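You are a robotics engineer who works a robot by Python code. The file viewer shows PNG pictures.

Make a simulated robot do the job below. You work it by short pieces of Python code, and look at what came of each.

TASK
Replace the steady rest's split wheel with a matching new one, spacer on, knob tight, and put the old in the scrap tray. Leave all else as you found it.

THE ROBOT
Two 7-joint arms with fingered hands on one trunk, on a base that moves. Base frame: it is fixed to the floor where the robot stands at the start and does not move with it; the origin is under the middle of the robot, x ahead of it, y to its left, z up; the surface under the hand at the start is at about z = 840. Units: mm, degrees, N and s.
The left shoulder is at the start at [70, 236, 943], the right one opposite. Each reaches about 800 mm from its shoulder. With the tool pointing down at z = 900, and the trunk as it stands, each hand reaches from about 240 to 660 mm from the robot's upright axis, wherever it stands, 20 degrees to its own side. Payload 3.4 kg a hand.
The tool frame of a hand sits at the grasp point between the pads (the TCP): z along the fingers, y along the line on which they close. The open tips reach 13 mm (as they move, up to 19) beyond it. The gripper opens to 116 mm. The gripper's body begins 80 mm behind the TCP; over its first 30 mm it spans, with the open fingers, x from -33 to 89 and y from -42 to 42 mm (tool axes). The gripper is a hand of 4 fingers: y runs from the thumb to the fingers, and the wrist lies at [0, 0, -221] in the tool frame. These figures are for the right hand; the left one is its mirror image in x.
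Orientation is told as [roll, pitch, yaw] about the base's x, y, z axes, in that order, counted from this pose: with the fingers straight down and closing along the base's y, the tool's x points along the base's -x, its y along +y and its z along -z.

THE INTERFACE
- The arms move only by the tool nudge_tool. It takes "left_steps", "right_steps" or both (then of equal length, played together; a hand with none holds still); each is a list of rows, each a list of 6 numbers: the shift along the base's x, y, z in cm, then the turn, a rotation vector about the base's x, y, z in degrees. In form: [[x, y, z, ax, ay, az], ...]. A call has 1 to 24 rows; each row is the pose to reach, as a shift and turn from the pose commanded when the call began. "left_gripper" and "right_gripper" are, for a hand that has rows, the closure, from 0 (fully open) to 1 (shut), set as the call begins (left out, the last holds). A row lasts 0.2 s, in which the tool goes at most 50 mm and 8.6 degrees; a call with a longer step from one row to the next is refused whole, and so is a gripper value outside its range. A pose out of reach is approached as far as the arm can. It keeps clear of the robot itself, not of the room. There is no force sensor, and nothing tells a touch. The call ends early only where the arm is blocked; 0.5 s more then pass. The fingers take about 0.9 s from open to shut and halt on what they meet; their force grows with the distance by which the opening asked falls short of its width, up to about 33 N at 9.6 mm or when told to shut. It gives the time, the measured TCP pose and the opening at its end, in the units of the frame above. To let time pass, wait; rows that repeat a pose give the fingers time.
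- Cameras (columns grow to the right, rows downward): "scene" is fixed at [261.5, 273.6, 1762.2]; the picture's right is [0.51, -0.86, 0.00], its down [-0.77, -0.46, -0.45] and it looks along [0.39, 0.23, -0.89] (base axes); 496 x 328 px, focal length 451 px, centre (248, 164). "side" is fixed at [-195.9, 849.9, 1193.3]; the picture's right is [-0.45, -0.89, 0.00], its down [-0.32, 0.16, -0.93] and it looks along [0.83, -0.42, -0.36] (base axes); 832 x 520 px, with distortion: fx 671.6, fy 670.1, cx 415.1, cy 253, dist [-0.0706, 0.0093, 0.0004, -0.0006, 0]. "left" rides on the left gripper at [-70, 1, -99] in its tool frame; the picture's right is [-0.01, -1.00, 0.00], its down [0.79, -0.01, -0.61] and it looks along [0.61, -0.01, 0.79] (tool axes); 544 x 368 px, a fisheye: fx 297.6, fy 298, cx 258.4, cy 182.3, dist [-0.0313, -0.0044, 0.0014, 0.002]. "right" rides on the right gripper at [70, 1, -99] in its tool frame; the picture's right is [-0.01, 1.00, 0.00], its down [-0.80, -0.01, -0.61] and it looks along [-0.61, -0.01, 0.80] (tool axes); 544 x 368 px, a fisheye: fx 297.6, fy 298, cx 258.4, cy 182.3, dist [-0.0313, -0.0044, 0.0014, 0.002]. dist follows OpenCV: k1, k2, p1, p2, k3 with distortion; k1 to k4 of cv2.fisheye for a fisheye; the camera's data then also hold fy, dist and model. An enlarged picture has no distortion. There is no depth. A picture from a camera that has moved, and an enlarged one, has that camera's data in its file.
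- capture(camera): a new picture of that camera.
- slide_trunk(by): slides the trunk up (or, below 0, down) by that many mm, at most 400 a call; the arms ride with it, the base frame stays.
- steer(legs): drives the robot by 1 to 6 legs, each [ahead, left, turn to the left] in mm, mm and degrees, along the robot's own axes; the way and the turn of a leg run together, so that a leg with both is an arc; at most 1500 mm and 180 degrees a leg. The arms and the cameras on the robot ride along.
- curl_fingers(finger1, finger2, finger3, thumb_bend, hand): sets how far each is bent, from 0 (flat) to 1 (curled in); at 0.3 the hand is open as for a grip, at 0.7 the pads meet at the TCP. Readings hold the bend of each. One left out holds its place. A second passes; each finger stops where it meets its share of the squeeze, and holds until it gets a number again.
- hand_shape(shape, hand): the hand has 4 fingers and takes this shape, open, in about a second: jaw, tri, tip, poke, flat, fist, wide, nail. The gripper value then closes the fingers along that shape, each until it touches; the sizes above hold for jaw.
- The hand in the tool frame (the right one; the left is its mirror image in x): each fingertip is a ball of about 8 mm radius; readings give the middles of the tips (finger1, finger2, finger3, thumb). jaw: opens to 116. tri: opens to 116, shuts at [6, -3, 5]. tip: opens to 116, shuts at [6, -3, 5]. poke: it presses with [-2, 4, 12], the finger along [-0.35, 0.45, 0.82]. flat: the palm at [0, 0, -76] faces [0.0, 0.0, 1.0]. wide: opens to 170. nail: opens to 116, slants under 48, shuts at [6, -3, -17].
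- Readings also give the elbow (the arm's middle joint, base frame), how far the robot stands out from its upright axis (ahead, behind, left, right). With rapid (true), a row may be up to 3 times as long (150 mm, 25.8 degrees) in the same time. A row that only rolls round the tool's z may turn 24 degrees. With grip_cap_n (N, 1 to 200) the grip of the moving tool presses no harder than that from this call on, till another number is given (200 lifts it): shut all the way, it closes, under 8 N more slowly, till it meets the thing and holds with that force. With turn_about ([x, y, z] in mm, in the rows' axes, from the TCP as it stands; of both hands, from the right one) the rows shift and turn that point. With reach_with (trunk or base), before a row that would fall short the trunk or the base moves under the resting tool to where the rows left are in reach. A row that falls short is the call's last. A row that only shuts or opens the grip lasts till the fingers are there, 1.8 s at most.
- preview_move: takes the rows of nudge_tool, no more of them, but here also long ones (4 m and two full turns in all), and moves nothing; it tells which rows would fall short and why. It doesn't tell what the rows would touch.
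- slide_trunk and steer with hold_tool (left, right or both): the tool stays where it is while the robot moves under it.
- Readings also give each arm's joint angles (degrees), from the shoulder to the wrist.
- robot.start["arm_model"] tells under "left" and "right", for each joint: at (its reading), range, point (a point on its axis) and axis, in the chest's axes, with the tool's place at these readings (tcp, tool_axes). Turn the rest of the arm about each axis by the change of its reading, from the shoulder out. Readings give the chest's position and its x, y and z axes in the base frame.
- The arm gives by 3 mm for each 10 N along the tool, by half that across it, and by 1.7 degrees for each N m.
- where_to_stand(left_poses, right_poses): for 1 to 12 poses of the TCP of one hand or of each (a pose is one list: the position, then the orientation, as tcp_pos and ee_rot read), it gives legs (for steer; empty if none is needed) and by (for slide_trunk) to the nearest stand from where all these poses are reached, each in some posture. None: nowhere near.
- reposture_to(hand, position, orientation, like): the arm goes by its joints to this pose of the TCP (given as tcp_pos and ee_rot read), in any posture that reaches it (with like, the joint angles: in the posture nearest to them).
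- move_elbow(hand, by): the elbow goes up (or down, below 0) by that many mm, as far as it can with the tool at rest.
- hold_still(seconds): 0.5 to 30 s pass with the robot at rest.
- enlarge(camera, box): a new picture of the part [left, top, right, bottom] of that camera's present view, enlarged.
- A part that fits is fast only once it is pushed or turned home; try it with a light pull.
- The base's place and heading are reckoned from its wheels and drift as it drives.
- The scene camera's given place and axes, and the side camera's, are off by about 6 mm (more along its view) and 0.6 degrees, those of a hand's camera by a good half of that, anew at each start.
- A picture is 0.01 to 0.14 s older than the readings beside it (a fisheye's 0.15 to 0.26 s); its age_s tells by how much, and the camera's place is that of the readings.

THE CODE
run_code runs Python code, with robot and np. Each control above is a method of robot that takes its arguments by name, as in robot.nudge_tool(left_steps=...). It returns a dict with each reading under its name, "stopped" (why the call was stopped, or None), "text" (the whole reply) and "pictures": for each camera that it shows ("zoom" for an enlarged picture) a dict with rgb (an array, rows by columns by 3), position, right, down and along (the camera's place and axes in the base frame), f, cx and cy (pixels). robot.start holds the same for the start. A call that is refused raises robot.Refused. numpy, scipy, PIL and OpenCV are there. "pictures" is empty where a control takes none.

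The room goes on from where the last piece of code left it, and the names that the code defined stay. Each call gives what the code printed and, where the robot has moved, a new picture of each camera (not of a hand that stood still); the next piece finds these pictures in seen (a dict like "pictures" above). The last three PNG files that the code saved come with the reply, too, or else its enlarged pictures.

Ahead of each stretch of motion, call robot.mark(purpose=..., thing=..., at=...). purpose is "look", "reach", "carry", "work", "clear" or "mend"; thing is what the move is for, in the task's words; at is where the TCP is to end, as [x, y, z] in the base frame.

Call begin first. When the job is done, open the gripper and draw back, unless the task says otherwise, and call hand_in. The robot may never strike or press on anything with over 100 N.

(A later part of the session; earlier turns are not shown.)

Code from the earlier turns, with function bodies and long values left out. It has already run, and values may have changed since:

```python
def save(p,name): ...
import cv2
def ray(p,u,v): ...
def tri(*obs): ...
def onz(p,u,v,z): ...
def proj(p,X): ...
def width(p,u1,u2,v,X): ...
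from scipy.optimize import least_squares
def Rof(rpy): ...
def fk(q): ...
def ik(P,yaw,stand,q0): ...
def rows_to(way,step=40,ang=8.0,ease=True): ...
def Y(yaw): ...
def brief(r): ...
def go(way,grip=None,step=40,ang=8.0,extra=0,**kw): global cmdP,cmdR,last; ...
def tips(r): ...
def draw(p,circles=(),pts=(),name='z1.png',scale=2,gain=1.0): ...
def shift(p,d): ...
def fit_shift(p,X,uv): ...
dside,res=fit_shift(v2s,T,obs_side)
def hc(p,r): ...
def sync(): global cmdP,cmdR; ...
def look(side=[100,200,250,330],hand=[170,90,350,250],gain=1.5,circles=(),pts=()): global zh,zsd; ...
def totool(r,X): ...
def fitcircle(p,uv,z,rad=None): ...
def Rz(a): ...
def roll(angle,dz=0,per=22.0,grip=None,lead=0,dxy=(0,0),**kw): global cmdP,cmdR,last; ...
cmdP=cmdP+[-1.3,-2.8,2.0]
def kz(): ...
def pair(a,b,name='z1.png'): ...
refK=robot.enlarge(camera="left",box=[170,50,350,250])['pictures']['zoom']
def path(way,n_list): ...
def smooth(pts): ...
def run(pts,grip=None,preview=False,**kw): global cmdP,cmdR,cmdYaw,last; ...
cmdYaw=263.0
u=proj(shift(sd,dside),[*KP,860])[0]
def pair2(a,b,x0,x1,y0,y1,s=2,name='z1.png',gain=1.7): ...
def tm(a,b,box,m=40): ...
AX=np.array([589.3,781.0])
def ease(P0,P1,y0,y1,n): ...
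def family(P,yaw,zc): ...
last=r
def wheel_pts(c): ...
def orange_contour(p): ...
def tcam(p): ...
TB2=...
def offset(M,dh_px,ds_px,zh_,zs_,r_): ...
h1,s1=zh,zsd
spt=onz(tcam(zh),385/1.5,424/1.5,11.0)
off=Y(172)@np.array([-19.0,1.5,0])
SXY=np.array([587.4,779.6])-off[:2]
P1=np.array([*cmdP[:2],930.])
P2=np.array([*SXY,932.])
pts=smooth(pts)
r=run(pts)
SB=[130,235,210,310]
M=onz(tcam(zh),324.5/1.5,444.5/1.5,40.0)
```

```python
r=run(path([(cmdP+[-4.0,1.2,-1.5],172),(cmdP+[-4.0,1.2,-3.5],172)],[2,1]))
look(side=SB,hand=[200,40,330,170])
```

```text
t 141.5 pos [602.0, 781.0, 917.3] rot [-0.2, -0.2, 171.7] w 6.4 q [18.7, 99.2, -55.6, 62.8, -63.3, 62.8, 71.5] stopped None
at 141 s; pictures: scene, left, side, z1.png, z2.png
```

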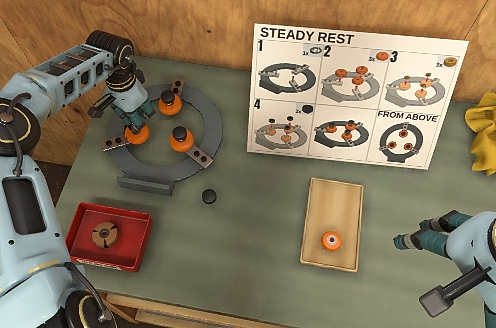

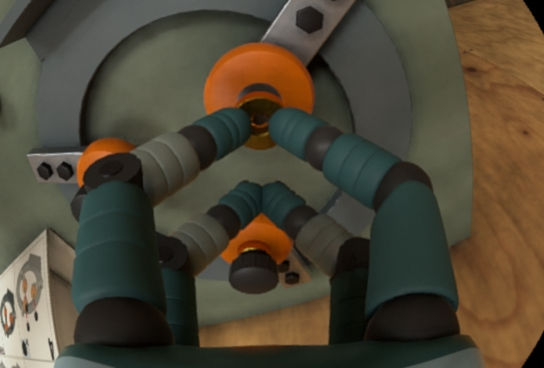

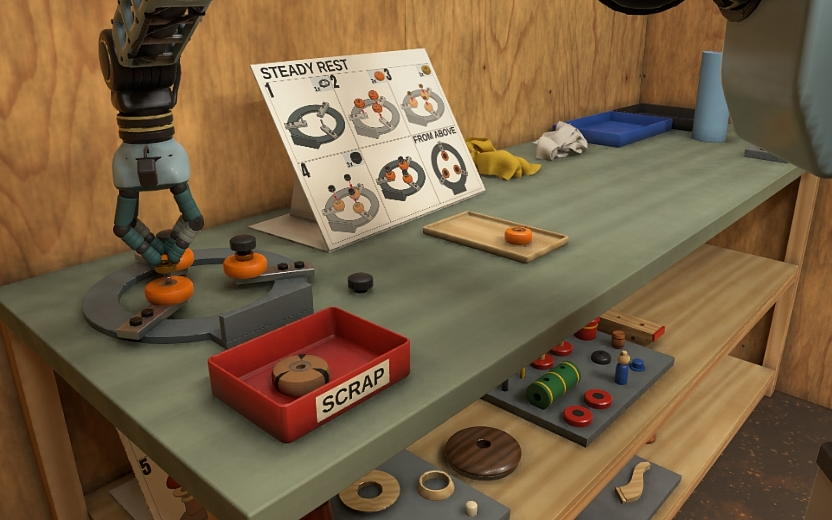

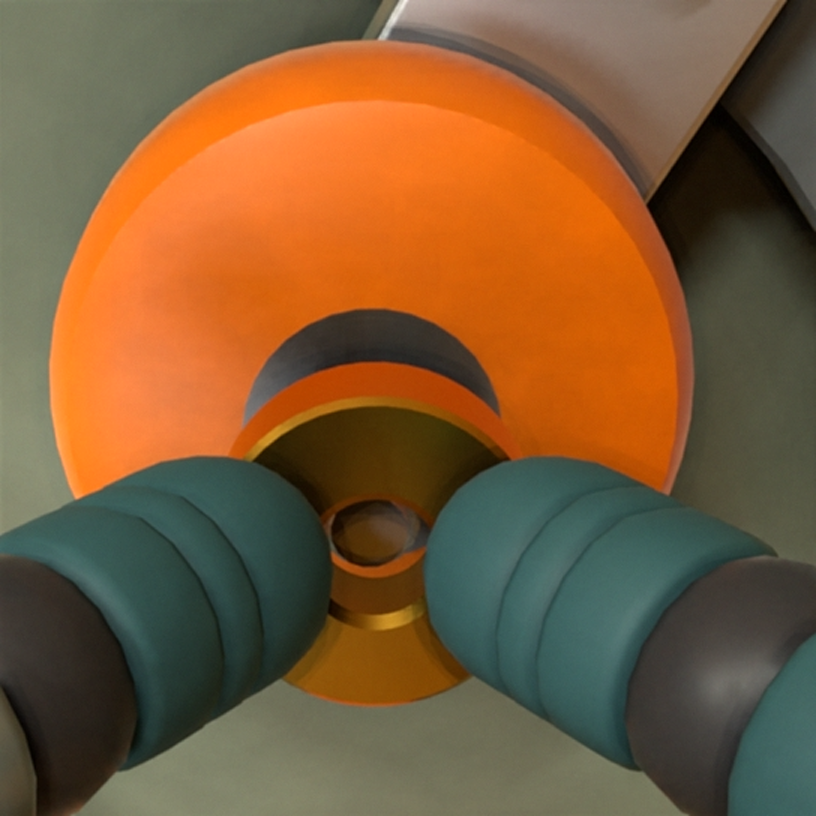

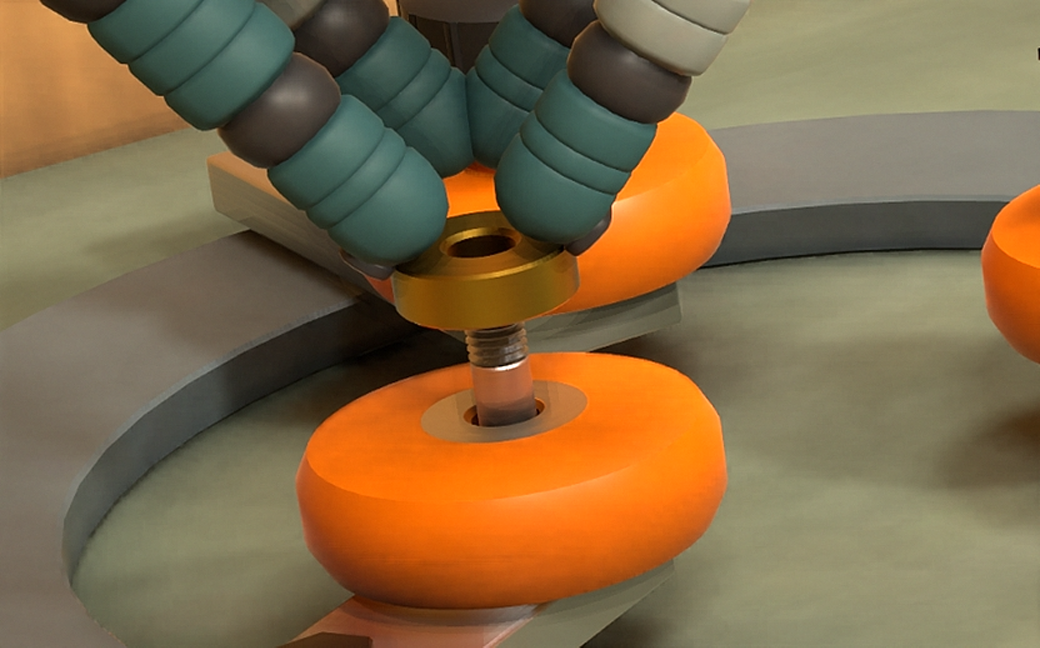

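```python
r=run(path([(cmdP+[0.3,-0.2,-5],172),(cmdP+[0.3,-0.2,-11],172)],[3,2]))
print(r['left_fingertips'])
look(side=SB,hand=[200,40,330,170])
```

```text
t 142.8 pos [604.2, 779.4, 906.7] rot [-0.2, -0.3, 171.7] w 6.2 q [18.4, 97.4, -55.1, 61.4, -64.3, 62.4, 71.4] stopped None
[[-19.7, 12.0, 2.0], [19.2, 5.6, 4.5], [19.2, -5.1, 4.5], [-18.6, -9.8, 3.3]]
at 143 s; pictures: scene, left, side, z1.png, z2.png
```

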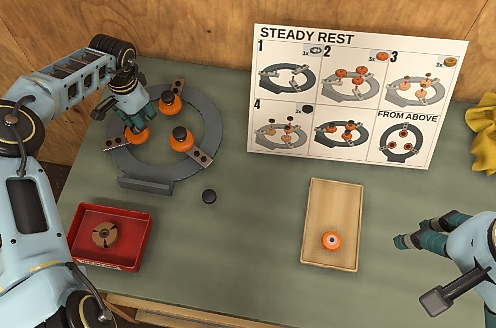

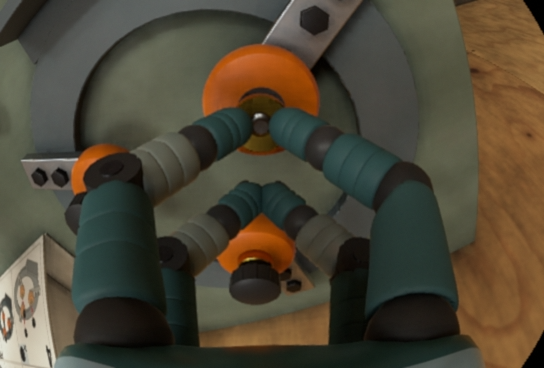

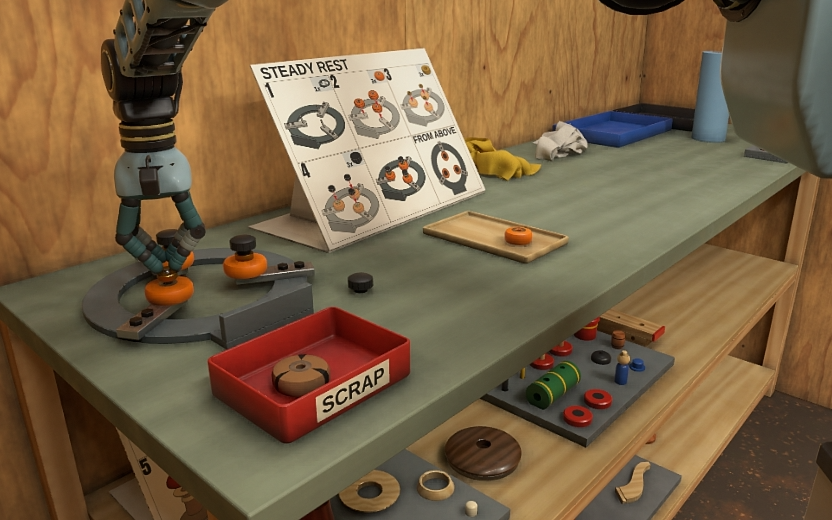

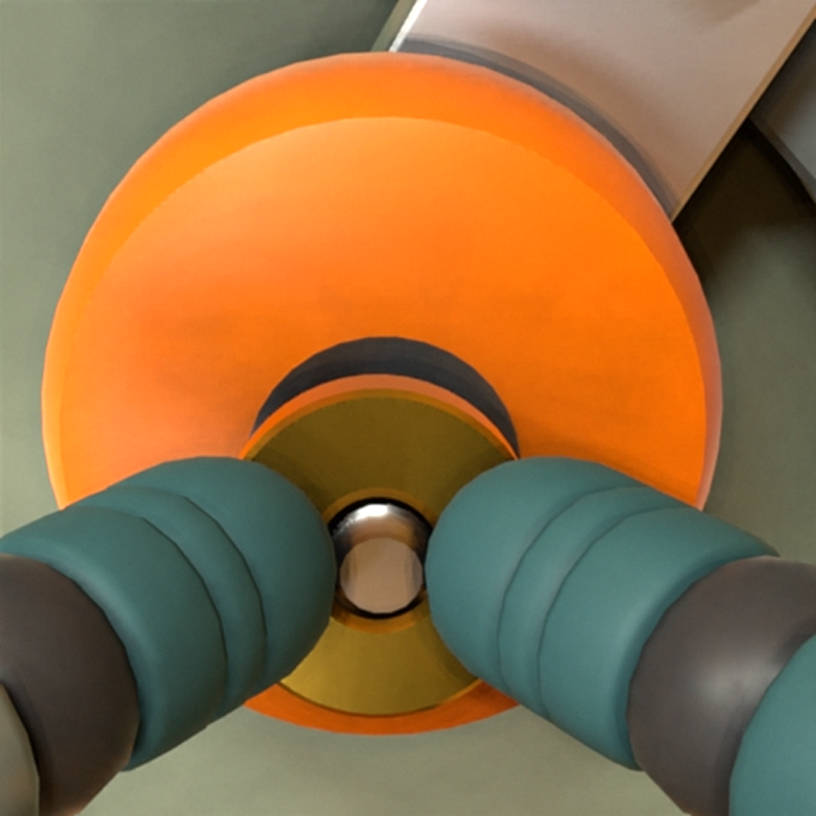

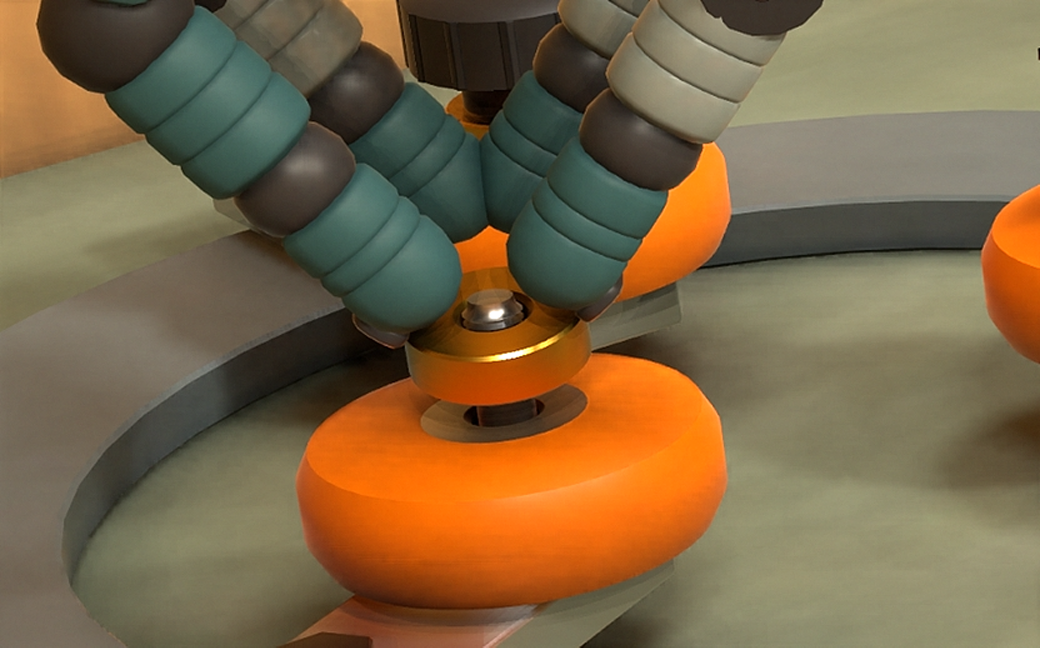

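```python
robot.mark(purpose="clear",thing="spacer",at=[602,779,935])
r=run([(cmdP,172)],grip=0.66)
look(side=SB,hand=[200,40,330,170],circles=[([*AX,886],12)])
```

```text
t 143.8 pos [603.9, 779.0, 906.4] rot [-0.2, -0.3, 171.7] w 38.9 q [18.4, 97.3, -55.2, 61.5, -64.2, 62.3, 71.5] stopped None
at 144 s; pictures: scene, left, side, z1.png, z2.png
```

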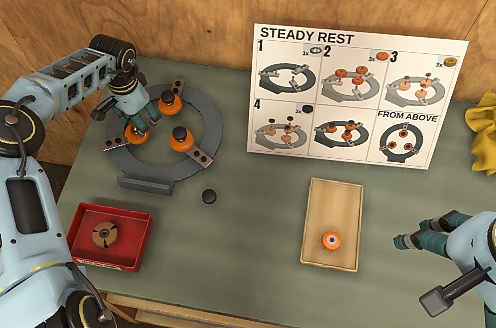

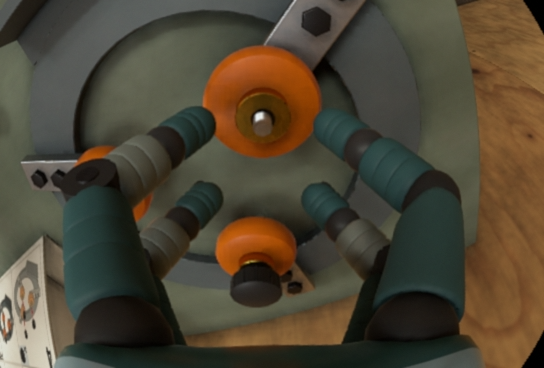

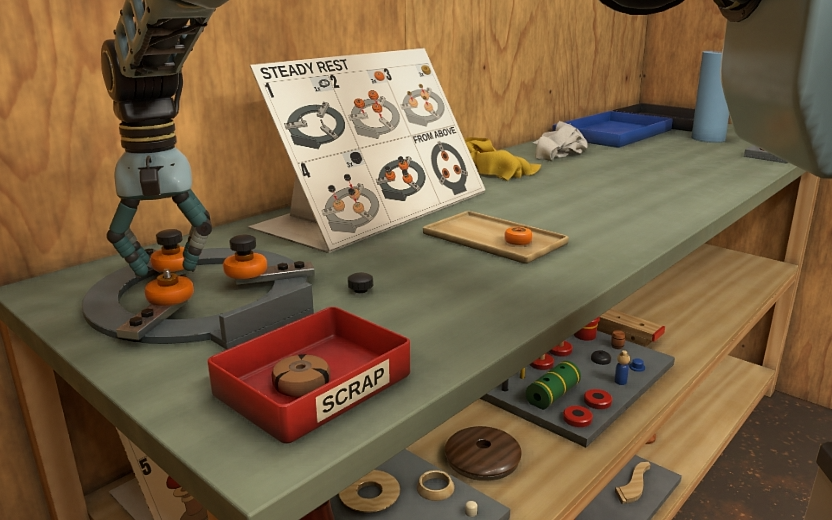

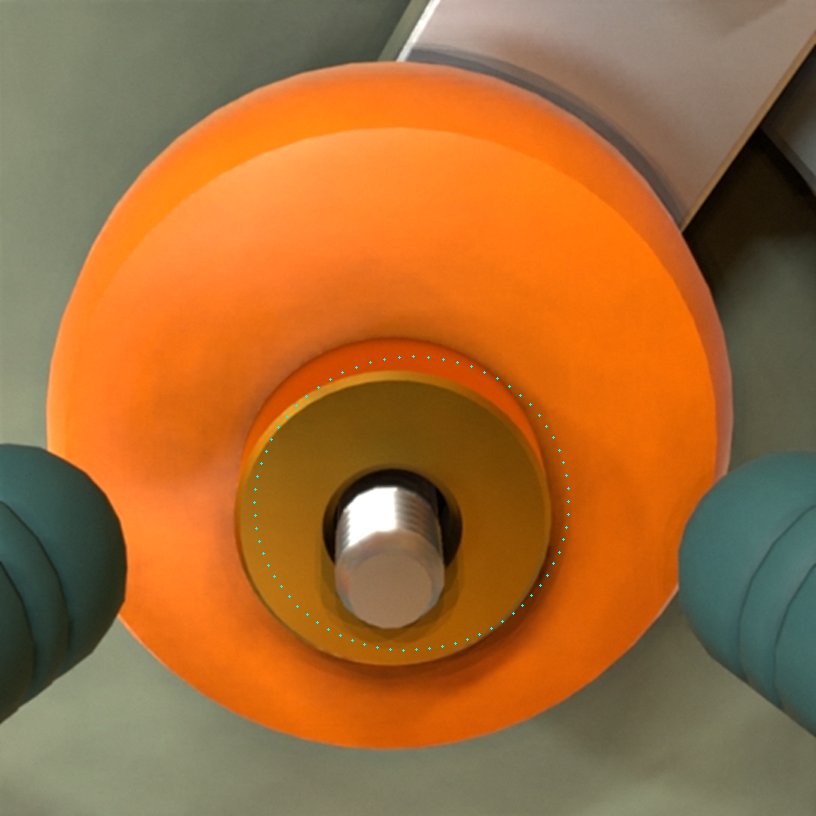

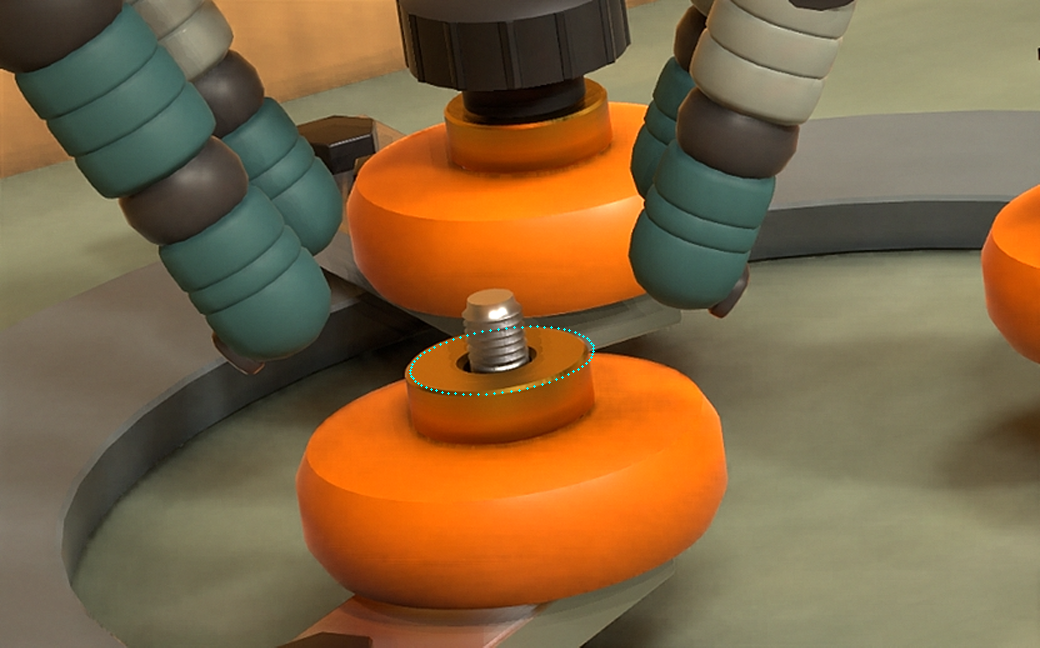

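```python
KP=np.array([547.5,551.])
pts=smooth(path([([602,779,936],172),([556,590,930],197),([*KP,900],200),([*KP,868],200),([*KP,859],200)],[2,6,2,2,1]))
run(pts,preview=True)
robot.mark(purpose="reach",thing="knob",at=[547.5,551,857])
r=run(pts)
KB2=[int(u[0]-50),int(u[1]-45),int(u[0]+50),int(u[1]+35)]
look(side=KB2,pts=tips(last))
```

```text
every row is in reach
left fingertips at the last pose, as now bent (base frame): [[539.0, 520.0, 853.0], [575.0, 531.0, 852.0], [557.0, 583.0, 852.0], [521.0, 570.0, 853.0]]
t 146.9 pos [547.6, 551.1, 857.8] rot [-0.1, -0.1, -160.3] w 39.9 q [8.9, 95.8, -43.1, 104.9, -93.4, 55.5, 152.4] stopped None
at 147 s; pictures: scene, left, side, z1.png, z2.png
```

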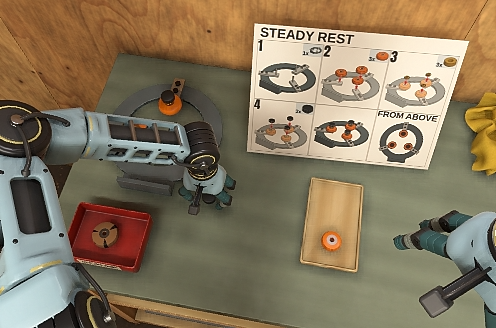

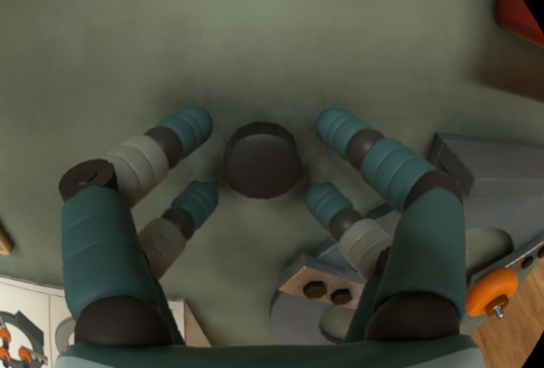

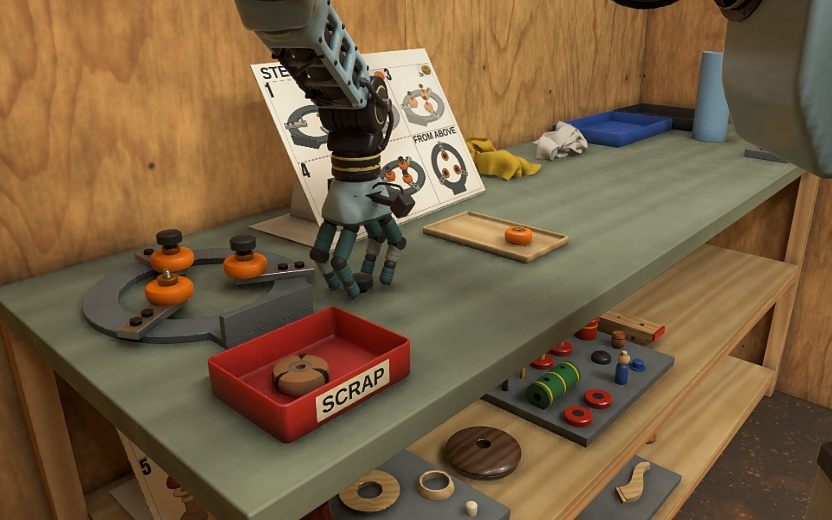

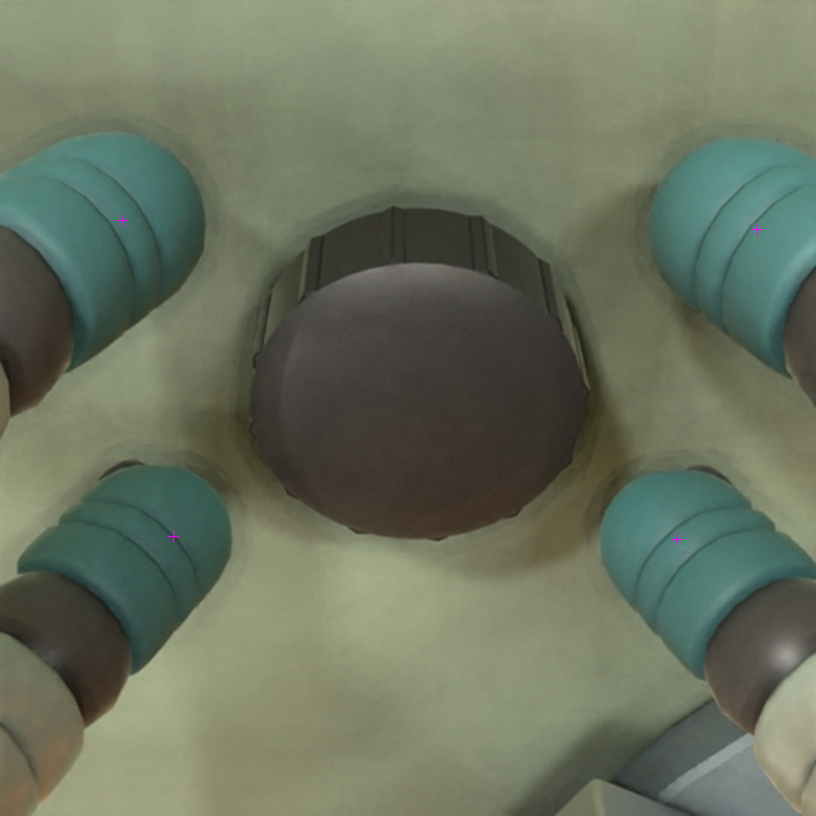

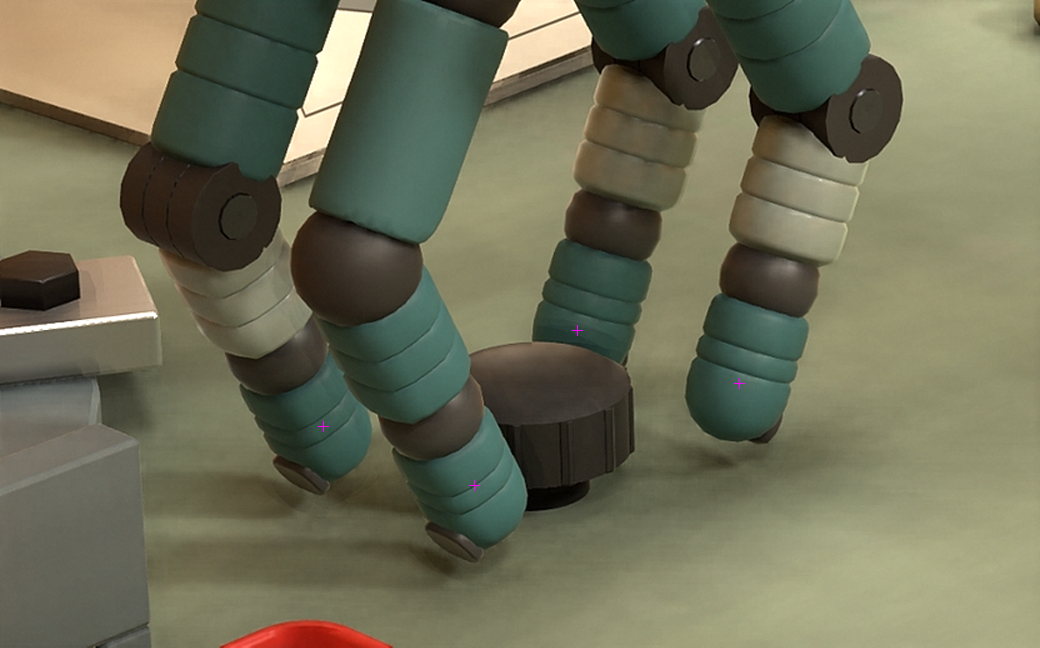

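```python
d=Y(200)@np.array([0,0.6,0])
r=run([(cmdP+[d[0],d[1],-1.5],200)])
r=run([(cmdP,200)],grip=0.92,grip_cap_n=200)
print(r['left_fingertips'])
look(side=KB2)
KX=[587.6,780.2]
pts=smooth(path([([*cmdP[:2],885],200),([553,580,942],205),([*KX,945],260),([*KX,925],263)],[2,2,8,3]))
run(pts,preview=True)
```

```text
t 147.4 pos [548.1, 551.2, 856.2] rot [-0.1, -0.1, -160.3] w 39.9 q [8.9, 95.4, -43.0, 104.6, -93.6, 55.6, 152.4] stopped None
t 148.8 pos [548.2, 551.1, 856.1] rot [0.0, -0.1, -160.2] w 12.7 q [8.9, 95.4, -43.0, 104.6, -93.7, 55.6, 152.4] stopped None
[[-18.8, 10.2, 2.3], [18.9, 8.9, 2.1], [18.9, -7.7, 1.7], [-19.6, -9.6, 1.6]]
every row is in reach
left fingertips at the last pose, as now bent (base frame): [[596.0, 761.0, 921.0], [598.0, 798.0, 921.0], [582.0, 800.0, 921.0], [577.0, 762.0, 921.0]]
at 149 s; pictures: scene, left, side, z1.png, z2.png
```

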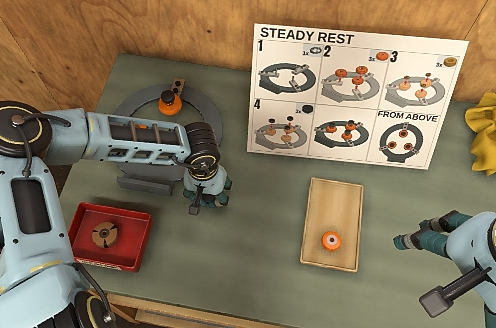

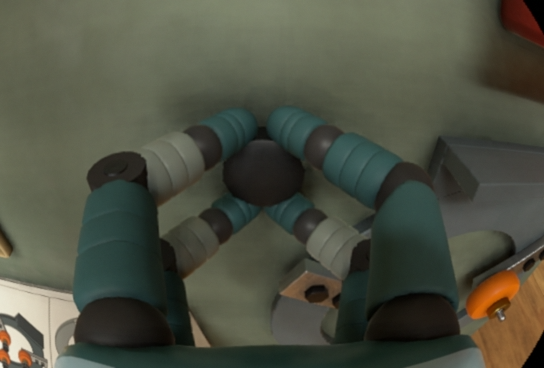

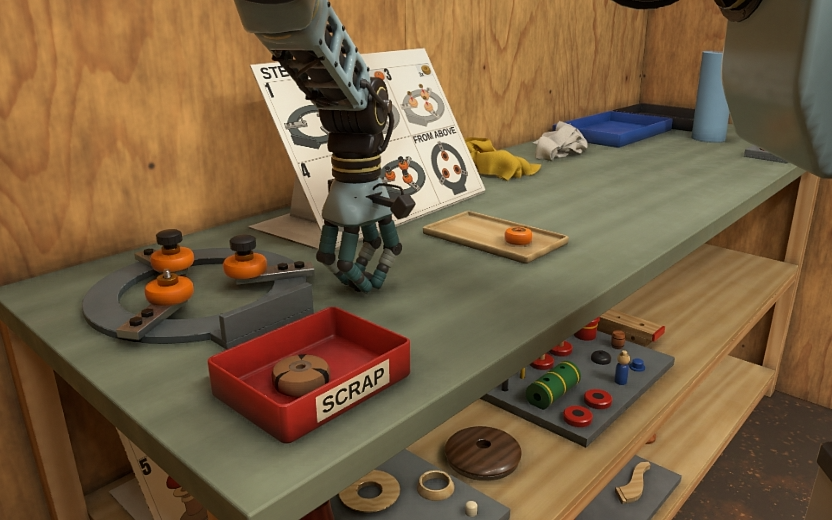

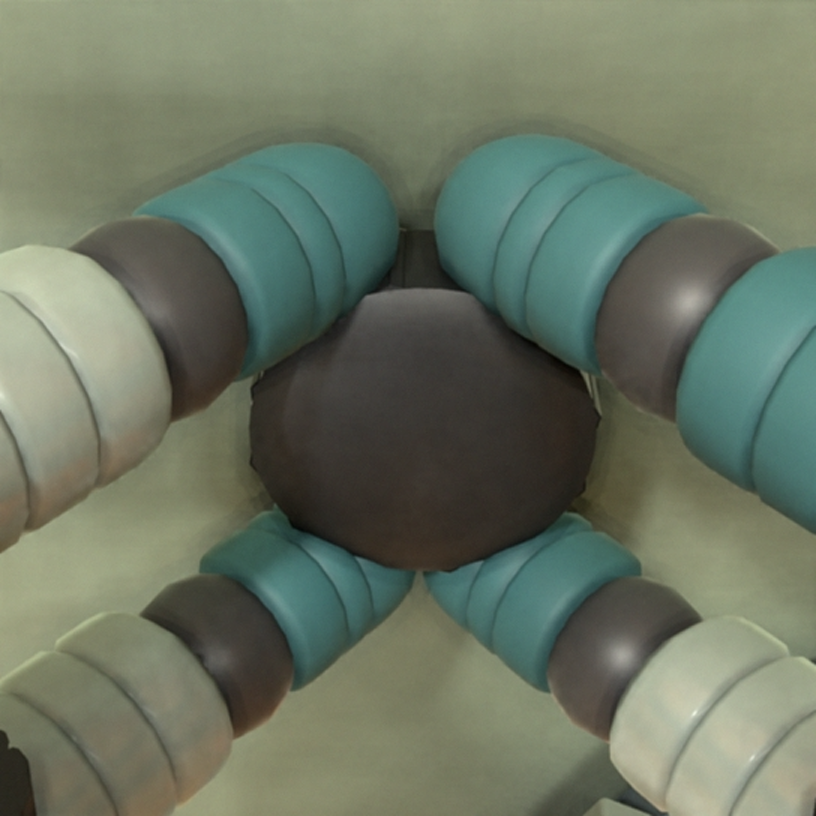

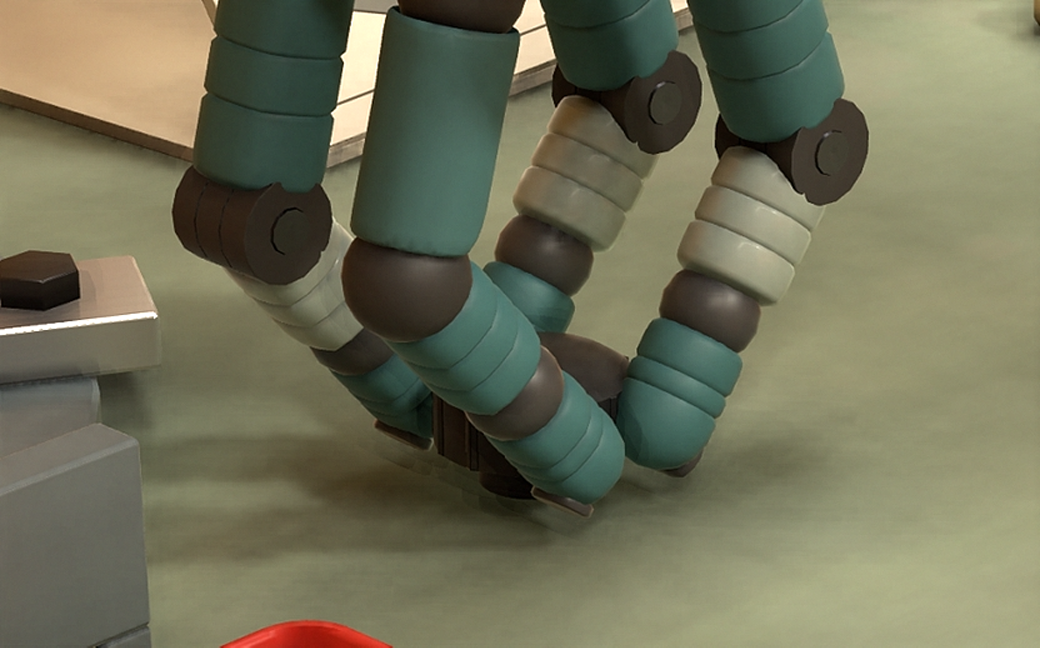

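```python
pts=smooth(path([([*cmdP[:2],885],200),([553,580,942],205),([*KX,942],260),([*KX,921],263)],[2,2,8,3]))
robot.mark(purpose="carry",thing="knob",at=[587.6,780.2,910])
r=run(pts)
print(r['left_fingertips'])
look(side=SB,hand=[170,30,350,230])
draw(refK,name='z3.png',scale=1.5,gain=1.5)
```

```text
t 152.3 pos [588.4, 780.6, 921.2] rot [0.0, -0.2, -97.3] w 9.0 q [15.0, 103.6, -57.8, 67.2, -57.1, 58.6, 161.1] stopped None
[[-18.1, 14.0, 3.8], [18.6, 12.4, 4.7], [19.2, -11.1, 3.4], [-19.3, -12.3, 4.5]]
at 152 s; pictures: scene, left, side, z1.png, z2.png, z3.png
```

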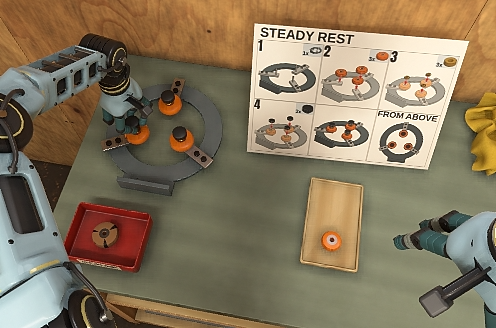

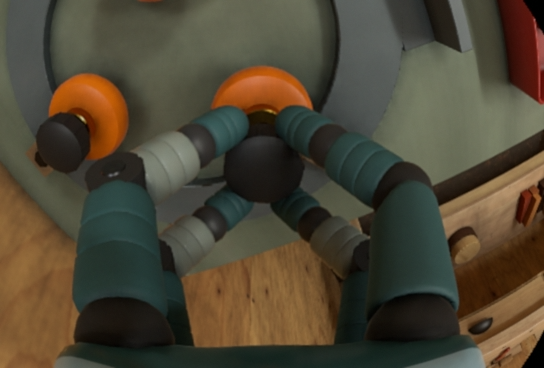

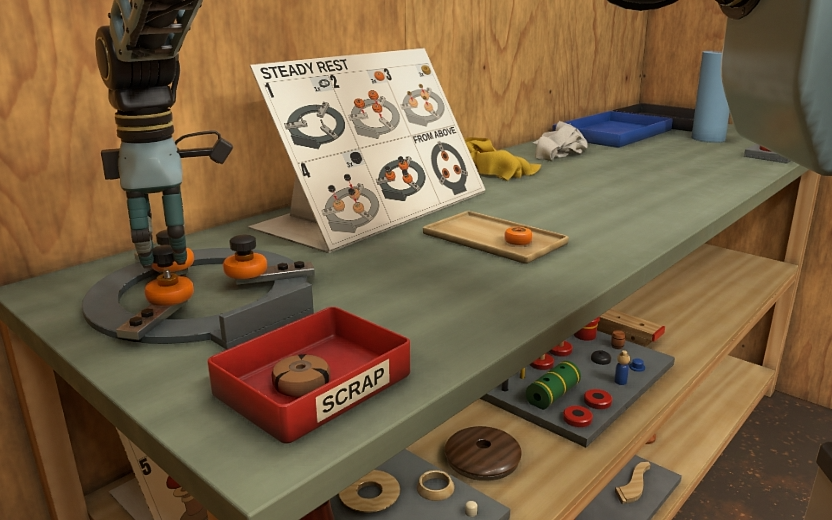

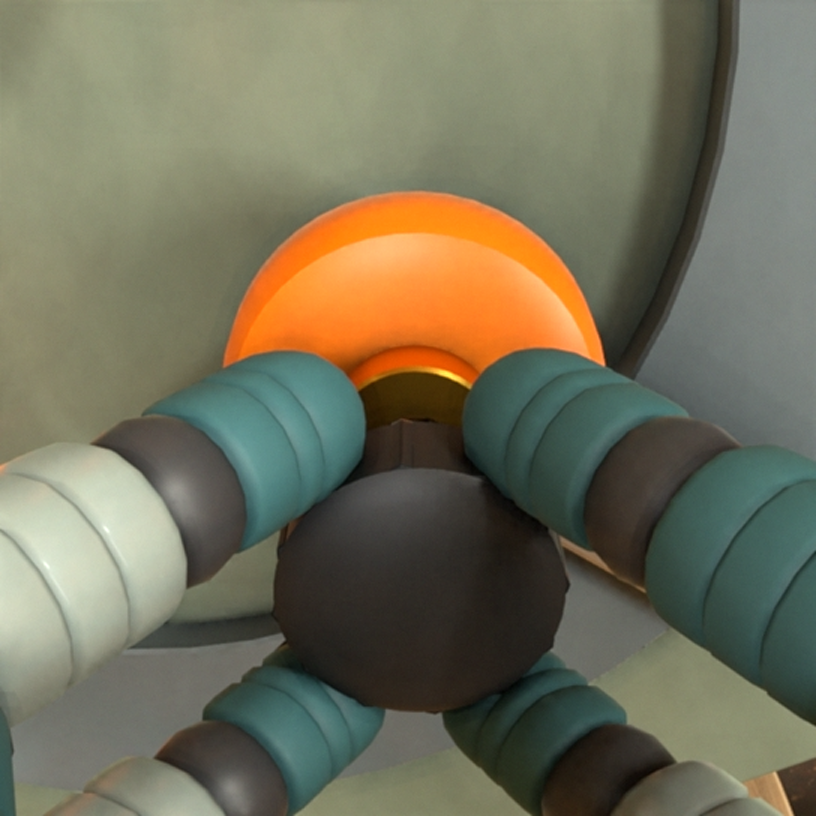

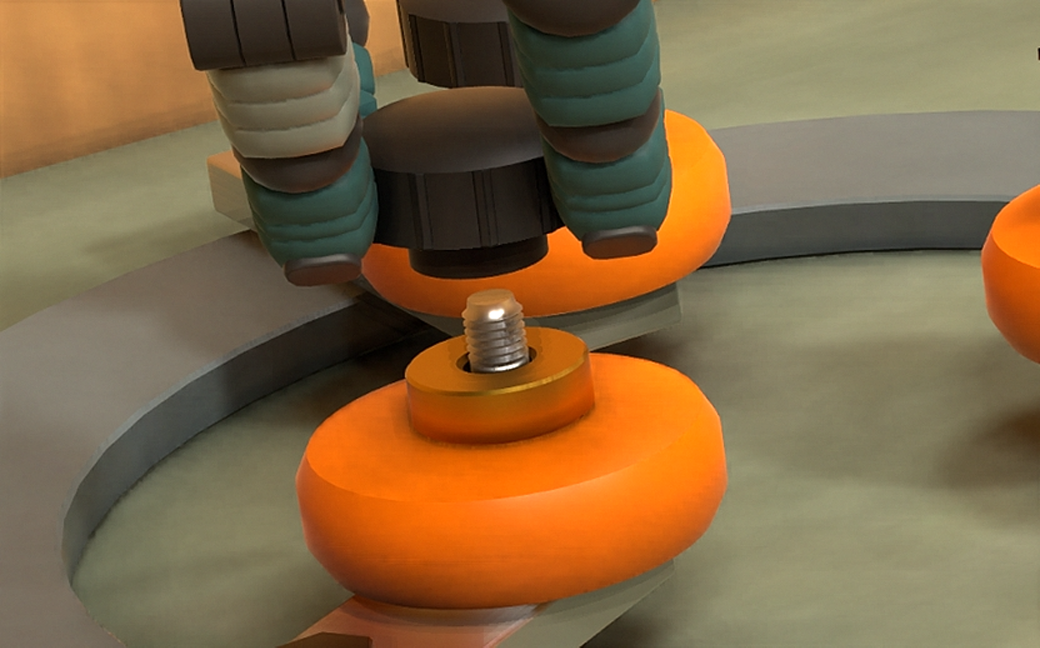

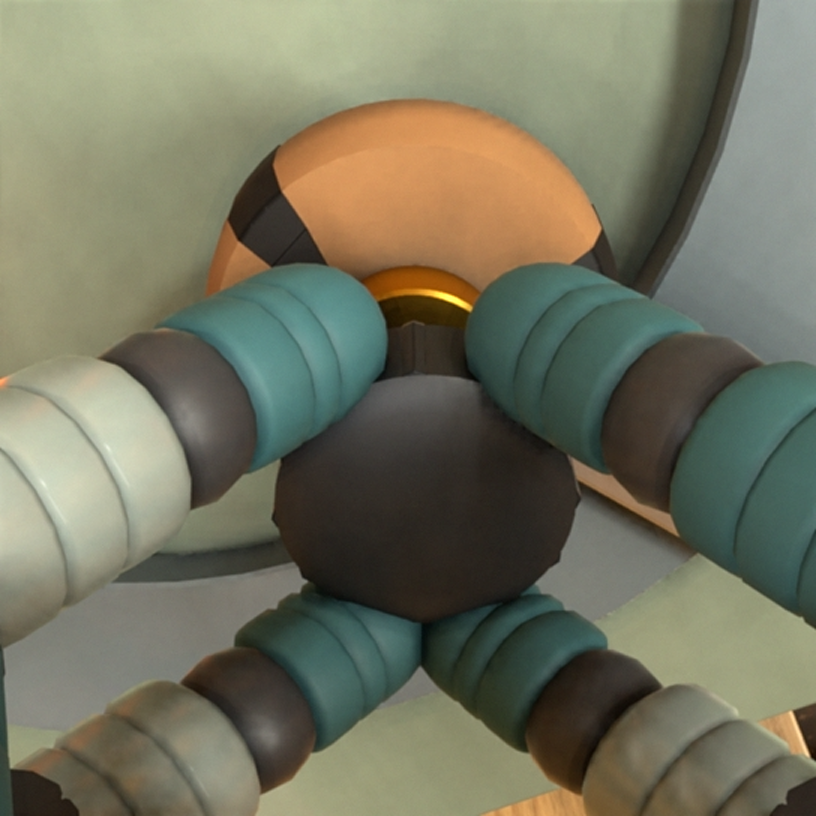

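```python
pt=tcam(zh)
rimK=np.array([[275,600],[290,650],[330,690],[385,710],[440,711],[500,693],[545,650],[566,590],[545,522],[480,477],[420,467],[350,480],[300,520]])/1.5
for zz in (0,1.5,3): print('knob',zz,fitcircle(pt,rimK,zz)[0])
arc=np.array([[358,392],[378,376],[398,369],[417,367],[438,370],[456,377],[472,388]])/1.5
X=np.array([onz(pt,a,b,35.5) for a,b in arc])[:,:2]
print('spacer',least_squares(lambda c:np.linalg.norm(X-c,axis=1)-11.8,[3,1]).x)
Hc=orange_contour(zh);
dd=np.stack([np.cos(np.radians(np.linspace(195,345,16))),np.sin(np.radians(np.linspace(195,345,16)))])
def wp(c): 
    W=wheel_pts([0,0,0]);W[:,2]*=-1;return W+c
m=((cv2.cvtColor(zh['rgb'],cv2.COLOR_RGB2HSV)[...,1]>150)&(cv2.cvtColor(zh['rgb'],cv2.COLOR_RGB2HSV)[...,0]<16)&(zh['rgb'][...,0]>130));m[260:]=0
Hc=np.argwhere(m)[:,::-1].astype(float)
s=least_squares(lambda c:(proj(pt,wp(np.r_[c,62.5]))@dd).max(0)-(Hc@dd).max(0)-.5,[3,1]);print('wheel',s.x,s.fun.round(1))
```

```text
knob 0 [ 1.59  1.82 16.49]
knob 1.5 [ 2.66  1.78 16.74]
knob 3 [ 3.73  1.74 17.  ]
spacer [1.52359663 1.78835344]
wheel [1.59500442 2.08331614] [ 1.   0.6 -0.1  0.2 -0.1  0.  -0.2 -0.6 -0.3 -0.4 -0.  -0.1  0.3 -0.1
  0.9  0.8]
at 152 s; pictures: none, as the robot has not moved
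```

```python
r=run(path([(cmdP+[0,-0.7,-4],263),(cmdP+[0,-0.7,-11.5],263)],[2,4]))
print(r['left_fingertips'],cmdP)
look(side=SB,hand=[170,30,350,230])
kB=kz()
def neck(p):
    draw(shift(p,dside),[([AX[0],AX[1]+0.3,z],9) for z in (886,891)],name='z3.png',scale=1.25,gain=1.6)
neck(kB)
```

```text
t 153.8 pos [588.1, 780.3, 909.3] rot [0.1, -0.2, -97.2] w 9.7 q [14.5, 102.0, -57.5, 66.3, -57.8, 57.9, 161.3] stopped None
[[-18.1, 14.0, 3.8], [18.6, 12.4, 4.7], [19.2, -11.1, 3.4], [-19.3, -12.3, 4.5]] [587.6 779.5 909.5]
at 154 s; pictures: scene, left, side, z1.png, z2.png, z3.png
```

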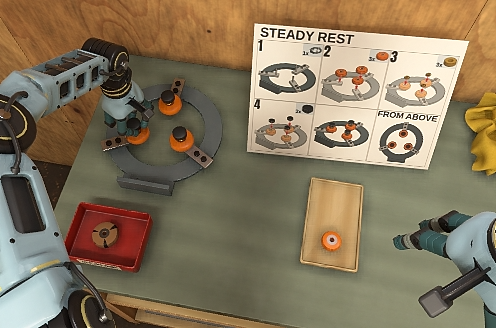

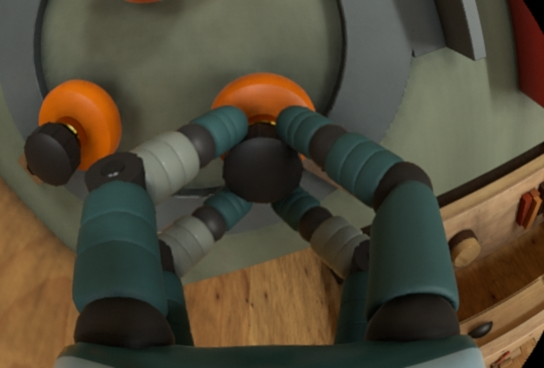

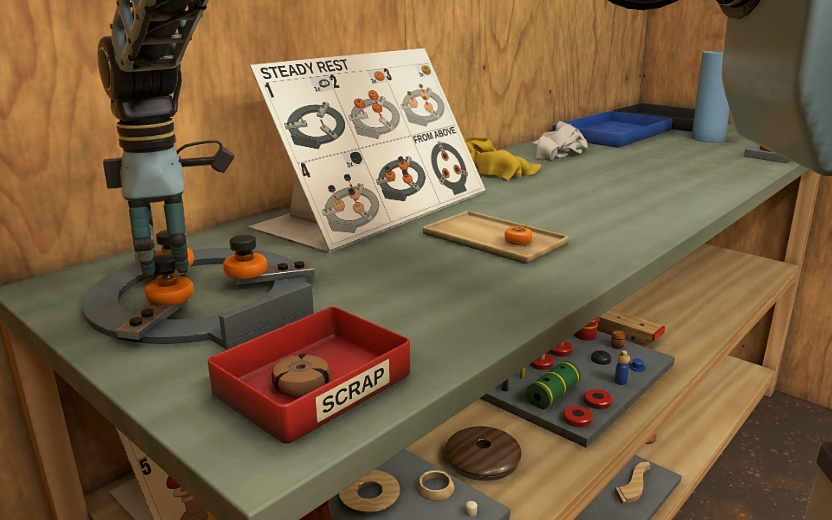

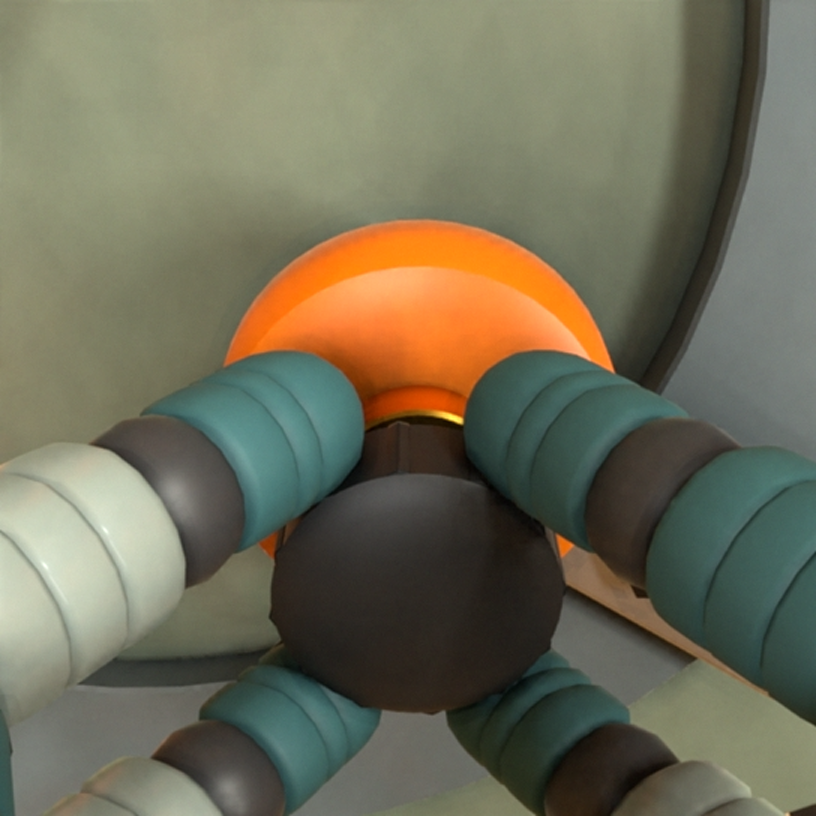

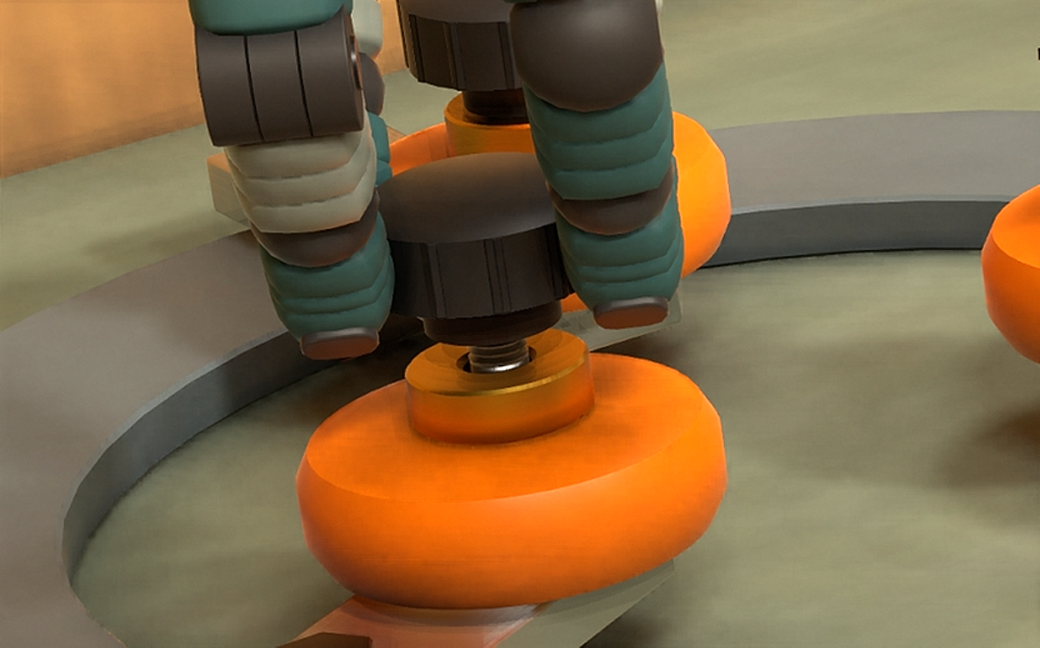

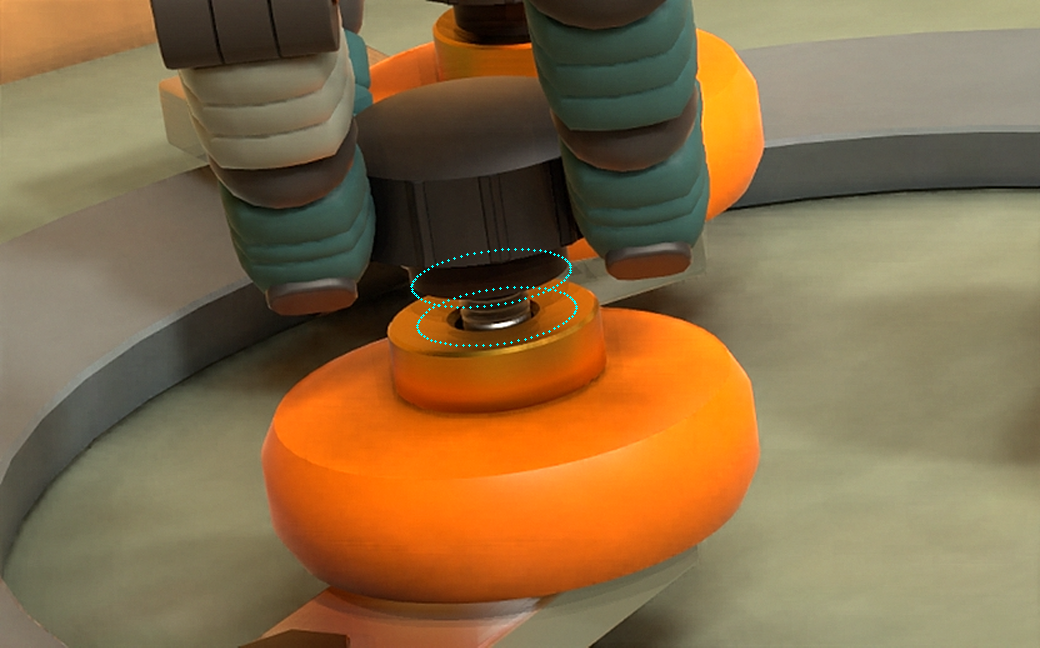

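```python
robot.mark(purpose="work",thing="knob (screw on and tighten)",at=[587.6,779.5,904])
kA=kB
r=roll(-320,dz=-1.5,per=20);cmdYaw-=320
print(r['left_fingertips'])
kB=kz();pair(kA,kB)
```

```text
t 157.5 pos [588.5, 779.4, 907.7] rot [0.1, -0.3, -57.4] w 9.1 q [30.7, 100.6, -68.8, 66.6, -63.5, 60.3, -157.2] stopped None
[[-19.0, 15.6, 5.2], [18.8, 13.6, 4.8], [19.1, -11.8, 5.0], [-20.0, -11.4, 4.9]]
at 157 s; pictures: scene, left, side, z1.png
```

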